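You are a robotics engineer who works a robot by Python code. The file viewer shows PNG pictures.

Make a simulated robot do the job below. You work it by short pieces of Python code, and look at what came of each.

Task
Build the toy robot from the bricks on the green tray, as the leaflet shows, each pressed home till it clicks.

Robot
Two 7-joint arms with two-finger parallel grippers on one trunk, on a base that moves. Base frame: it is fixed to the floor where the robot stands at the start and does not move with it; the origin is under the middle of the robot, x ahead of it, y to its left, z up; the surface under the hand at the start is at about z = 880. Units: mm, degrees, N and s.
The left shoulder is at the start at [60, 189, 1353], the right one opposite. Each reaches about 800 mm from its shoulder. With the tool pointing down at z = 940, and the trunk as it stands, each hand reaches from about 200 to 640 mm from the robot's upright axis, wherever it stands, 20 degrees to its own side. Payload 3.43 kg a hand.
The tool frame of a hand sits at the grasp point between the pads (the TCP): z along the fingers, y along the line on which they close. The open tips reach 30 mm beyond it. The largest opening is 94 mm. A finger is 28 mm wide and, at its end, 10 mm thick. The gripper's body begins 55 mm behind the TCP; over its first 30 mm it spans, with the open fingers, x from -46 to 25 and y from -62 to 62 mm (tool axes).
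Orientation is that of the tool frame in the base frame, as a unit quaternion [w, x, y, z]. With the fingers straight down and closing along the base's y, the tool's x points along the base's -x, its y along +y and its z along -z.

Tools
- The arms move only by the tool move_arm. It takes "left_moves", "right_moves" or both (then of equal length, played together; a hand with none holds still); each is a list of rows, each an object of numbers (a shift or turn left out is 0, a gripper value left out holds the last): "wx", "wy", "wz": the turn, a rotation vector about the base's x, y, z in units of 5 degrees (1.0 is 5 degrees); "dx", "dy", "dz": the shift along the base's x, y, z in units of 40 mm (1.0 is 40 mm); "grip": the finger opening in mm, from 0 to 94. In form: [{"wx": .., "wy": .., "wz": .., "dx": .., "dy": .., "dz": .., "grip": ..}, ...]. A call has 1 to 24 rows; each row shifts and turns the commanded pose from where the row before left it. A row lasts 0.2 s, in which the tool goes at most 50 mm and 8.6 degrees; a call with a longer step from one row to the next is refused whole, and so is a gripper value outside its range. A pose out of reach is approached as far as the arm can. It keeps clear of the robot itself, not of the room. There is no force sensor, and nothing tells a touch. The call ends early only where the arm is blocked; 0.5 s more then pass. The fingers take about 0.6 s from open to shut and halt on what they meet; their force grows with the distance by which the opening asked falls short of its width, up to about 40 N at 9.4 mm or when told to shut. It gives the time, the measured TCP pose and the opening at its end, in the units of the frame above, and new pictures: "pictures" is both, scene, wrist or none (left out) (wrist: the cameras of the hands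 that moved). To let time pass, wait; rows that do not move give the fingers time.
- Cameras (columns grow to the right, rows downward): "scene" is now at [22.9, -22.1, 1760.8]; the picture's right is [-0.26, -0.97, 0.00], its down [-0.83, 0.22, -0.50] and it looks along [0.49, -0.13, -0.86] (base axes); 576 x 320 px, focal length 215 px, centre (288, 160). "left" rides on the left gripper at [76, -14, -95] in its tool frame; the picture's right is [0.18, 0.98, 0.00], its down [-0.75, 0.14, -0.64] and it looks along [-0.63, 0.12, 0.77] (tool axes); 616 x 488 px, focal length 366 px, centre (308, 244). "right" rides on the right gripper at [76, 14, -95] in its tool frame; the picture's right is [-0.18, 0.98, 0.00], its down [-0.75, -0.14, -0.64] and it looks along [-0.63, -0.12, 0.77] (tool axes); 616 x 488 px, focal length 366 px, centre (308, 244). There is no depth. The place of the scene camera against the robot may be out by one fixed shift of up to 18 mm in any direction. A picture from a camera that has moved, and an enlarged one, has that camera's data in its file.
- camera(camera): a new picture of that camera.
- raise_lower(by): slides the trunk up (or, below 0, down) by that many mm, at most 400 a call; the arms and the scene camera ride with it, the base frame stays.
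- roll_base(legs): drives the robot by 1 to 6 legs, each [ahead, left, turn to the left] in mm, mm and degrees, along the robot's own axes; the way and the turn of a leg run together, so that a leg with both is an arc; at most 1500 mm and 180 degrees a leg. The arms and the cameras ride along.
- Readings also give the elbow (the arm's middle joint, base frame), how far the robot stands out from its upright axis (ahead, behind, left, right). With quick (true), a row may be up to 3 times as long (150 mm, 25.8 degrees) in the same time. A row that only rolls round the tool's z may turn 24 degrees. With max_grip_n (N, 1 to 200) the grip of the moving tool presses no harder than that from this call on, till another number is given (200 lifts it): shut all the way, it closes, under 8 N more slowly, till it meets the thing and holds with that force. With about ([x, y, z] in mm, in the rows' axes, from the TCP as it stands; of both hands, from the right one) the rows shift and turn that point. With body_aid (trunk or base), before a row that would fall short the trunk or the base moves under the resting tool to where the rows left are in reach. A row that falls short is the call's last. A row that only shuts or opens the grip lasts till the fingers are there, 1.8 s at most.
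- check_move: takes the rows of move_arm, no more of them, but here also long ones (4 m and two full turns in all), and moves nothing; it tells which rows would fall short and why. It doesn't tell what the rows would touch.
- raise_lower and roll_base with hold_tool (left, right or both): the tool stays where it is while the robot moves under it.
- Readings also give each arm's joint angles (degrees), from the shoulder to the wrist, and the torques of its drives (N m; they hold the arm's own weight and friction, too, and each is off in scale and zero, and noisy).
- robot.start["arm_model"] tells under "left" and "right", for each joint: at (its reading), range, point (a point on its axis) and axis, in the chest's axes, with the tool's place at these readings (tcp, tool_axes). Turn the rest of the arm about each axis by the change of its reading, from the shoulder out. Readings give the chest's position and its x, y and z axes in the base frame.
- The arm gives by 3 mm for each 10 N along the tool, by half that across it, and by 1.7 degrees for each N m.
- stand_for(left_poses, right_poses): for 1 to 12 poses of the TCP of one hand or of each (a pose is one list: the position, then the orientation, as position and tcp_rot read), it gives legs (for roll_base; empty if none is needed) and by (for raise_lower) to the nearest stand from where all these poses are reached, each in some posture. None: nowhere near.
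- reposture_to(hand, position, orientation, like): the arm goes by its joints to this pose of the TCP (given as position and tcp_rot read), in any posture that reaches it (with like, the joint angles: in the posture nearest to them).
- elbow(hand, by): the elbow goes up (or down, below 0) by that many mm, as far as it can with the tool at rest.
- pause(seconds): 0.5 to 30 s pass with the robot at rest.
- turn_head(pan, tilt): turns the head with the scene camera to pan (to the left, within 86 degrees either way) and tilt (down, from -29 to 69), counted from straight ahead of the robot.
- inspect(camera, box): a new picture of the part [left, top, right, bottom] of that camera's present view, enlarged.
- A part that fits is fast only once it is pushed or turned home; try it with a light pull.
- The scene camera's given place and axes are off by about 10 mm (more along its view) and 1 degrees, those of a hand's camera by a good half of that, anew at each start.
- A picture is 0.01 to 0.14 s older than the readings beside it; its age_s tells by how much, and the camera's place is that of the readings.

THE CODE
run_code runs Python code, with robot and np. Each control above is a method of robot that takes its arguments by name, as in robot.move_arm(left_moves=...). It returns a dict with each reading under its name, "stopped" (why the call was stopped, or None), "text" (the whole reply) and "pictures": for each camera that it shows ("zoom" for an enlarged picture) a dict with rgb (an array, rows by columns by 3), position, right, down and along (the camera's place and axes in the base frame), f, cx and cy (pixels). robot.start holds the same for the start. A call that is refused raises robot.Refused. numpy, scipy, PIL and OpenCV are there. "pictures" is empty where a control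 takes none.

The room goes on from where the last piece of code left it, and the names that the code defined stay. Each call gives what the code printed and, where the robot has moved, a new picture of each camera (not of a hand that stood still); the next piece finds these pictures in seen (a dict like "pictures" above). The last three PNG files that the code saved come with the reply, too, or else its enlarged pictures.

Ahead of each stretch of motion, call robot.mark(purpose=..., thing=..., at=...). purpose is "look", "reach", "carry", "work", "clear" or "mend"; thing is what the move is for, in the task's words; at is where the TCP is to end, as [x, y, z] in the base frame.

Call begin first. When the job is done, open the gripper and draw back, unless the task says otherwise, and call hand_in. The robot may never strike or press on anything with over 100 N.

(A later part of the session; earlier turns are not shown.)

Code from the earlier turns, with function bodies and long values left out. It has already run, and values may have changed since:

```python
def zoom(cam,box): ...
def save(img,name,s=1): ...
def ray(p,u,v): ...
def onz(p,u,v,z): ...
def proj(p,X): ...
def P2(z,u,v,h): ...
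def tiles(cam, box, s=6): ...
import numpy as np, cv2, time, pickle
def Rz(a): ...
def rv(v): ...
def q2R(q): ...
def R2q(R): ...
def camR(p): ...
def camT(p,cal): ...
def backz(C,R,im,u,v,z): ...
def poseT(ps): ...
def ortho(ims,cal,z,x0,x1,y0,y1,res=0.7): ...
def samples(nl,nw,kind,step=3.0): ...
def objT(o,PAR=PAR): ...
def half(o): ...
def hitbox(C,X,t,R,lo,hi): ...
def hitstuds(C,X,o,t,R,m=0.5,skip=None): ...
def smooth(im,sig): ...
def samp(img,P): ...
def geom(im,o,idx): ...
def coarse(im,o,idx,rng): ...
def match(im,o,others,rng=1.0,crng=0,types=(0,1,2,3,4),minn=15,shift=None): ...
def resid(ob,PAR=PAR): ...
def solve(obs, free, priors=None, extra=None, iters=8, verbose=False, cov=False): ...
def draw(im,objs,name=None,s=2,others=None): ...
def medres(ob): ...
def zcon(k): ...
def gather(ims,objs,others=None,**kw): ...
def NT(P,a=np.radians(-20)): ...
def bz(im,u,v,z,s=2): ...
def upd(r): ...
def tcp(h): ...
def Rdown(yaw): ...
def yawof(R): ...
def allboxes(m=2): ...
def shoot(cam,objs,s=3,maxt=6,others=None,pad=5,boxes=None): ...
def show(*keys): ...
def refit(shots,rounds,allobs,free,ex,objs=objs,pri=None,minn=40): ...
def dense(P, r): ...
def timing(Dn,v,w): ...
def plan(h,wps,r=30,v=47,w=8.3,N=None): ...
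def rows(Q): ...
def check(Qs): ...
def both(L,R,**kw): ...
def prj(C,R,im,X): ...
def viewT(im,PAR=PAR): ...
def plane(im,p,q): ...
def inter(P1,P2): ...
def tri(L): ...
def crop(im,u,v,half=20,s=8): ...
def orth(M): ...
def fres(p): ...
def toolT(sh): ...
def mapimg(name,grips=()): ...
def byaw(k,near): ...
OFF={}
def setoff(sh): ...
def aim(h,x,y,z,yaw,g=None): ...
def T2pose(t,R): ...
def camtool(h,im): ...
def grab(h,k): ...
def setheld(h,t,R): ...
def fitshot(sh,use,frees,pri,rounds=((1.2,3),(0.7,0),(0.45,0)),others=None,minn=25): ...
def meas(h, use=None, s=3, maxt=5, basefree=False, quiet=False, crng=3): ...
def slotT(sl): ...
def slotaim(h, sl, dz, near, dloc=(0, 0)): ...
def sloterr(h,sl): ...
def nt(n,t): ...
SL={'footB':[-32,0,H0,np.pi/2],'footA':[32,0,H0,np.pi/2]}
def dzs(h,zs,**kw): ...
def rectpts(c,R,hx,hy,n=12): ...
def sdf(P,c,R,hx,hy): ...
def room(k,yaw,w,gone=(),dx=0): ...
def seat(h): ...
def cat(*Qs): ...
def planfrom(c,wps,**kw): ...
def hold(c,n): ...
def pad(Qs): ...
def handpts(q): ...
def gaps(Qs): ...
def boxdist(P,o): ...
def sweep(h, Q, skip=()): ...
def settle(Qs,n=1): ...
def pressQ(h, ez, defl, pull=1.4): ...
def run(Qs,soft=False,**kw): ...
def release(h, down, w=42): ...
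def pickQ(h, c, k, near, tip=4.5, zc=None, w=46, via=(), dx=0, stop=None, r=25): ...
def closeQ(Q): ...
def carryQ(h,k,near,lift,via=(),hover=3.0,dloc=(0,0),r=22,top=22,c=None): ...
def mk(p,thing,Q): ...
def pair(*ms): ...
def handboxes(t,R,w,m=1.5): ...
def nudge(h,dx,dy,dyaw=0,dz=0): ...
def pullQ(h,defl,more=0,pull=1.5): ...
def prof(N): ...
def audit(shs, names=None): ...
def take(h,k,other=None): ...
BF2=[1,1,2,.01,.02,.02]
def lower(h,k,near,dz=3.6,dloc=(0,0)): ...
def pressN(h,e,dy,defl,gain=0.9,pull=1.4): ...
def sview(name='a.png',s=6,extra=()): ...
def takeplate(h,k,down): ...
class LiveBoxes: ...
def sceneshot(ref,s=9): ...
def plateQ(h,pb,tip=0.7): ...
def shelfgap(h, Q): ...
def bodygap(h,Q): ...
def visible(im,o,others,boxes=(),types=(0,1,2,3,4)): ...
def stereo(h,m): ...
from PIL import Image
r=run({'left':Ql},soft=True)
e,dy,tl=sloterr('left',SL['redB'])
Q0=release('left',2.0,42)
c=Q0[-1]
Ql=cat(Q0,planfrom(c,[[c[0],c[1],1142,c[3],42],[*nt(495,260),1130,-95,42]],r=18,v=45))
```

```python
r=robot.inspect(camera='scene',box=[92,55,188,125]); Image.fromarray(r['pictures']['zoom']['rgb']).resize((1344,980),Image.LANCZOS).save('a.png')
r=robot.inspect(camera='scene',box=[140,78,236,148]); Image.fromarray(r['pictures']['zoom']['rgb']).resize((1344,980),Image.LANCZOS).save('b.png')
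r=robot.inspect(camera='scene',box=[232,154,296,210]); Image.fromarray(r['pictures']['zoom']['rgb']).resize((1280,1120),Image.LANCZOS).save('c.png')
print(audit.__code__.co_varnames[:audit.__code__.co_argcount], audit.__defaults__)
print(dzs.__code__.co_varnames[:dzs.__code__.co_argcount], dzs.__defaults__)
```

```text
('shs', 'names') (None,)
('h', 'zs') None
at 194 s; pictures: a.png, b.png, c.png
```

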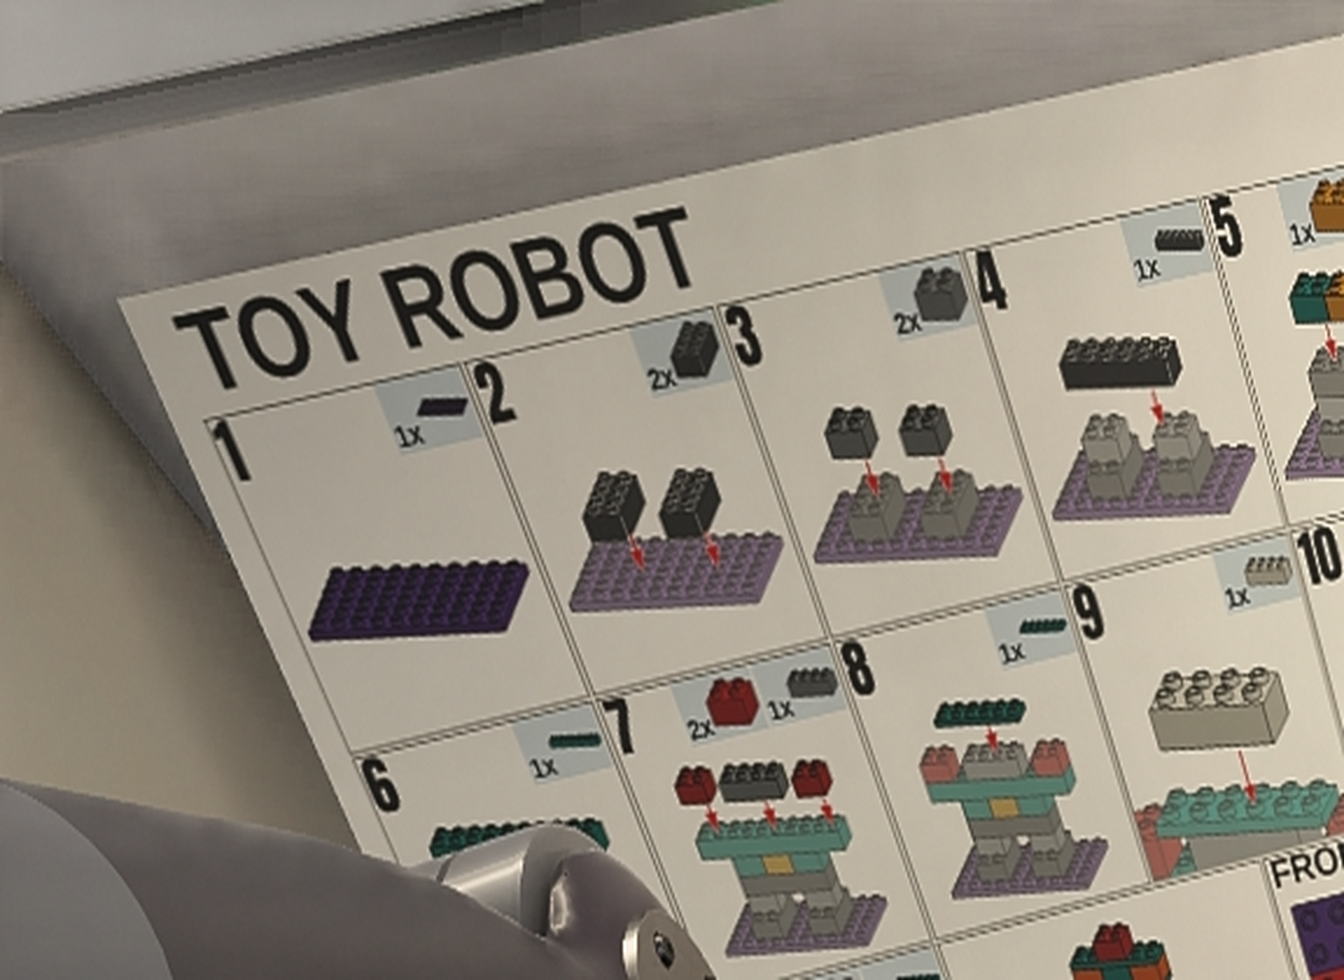

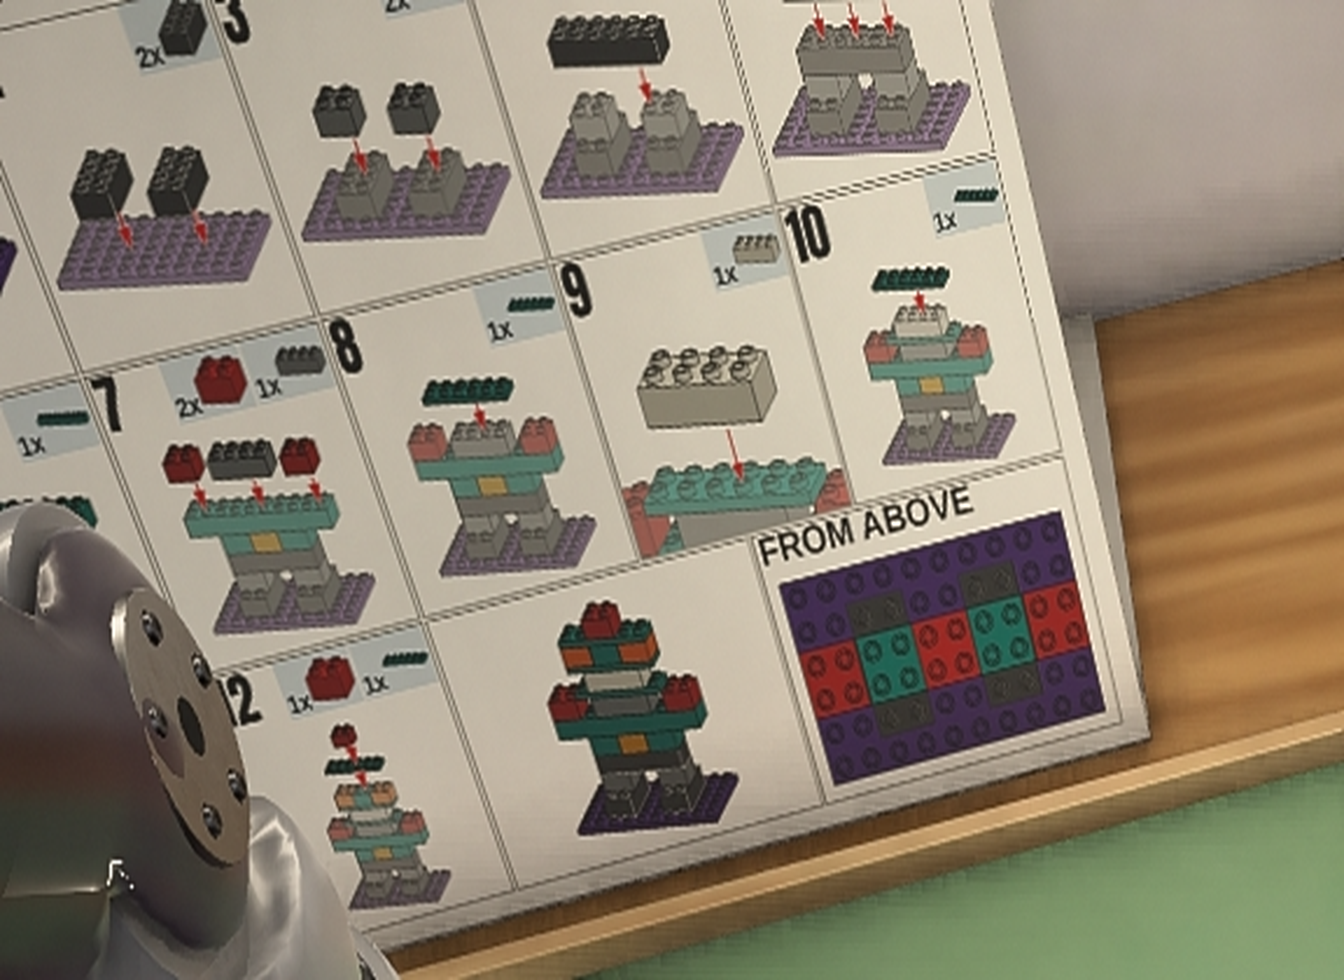

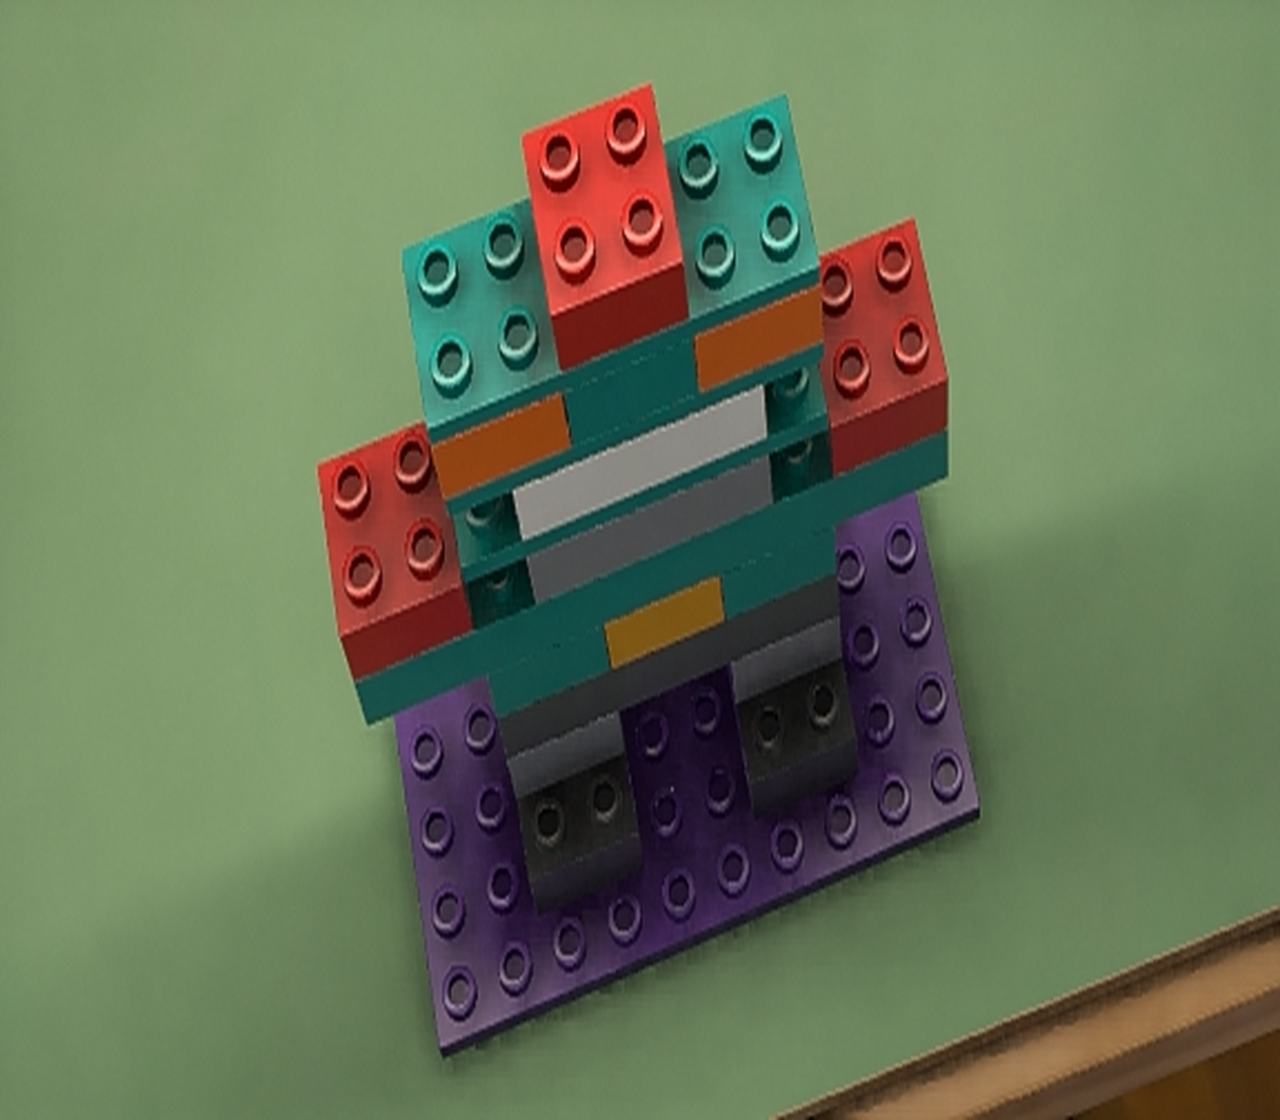

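Request:
hand_in()

```text
Handed in.
```

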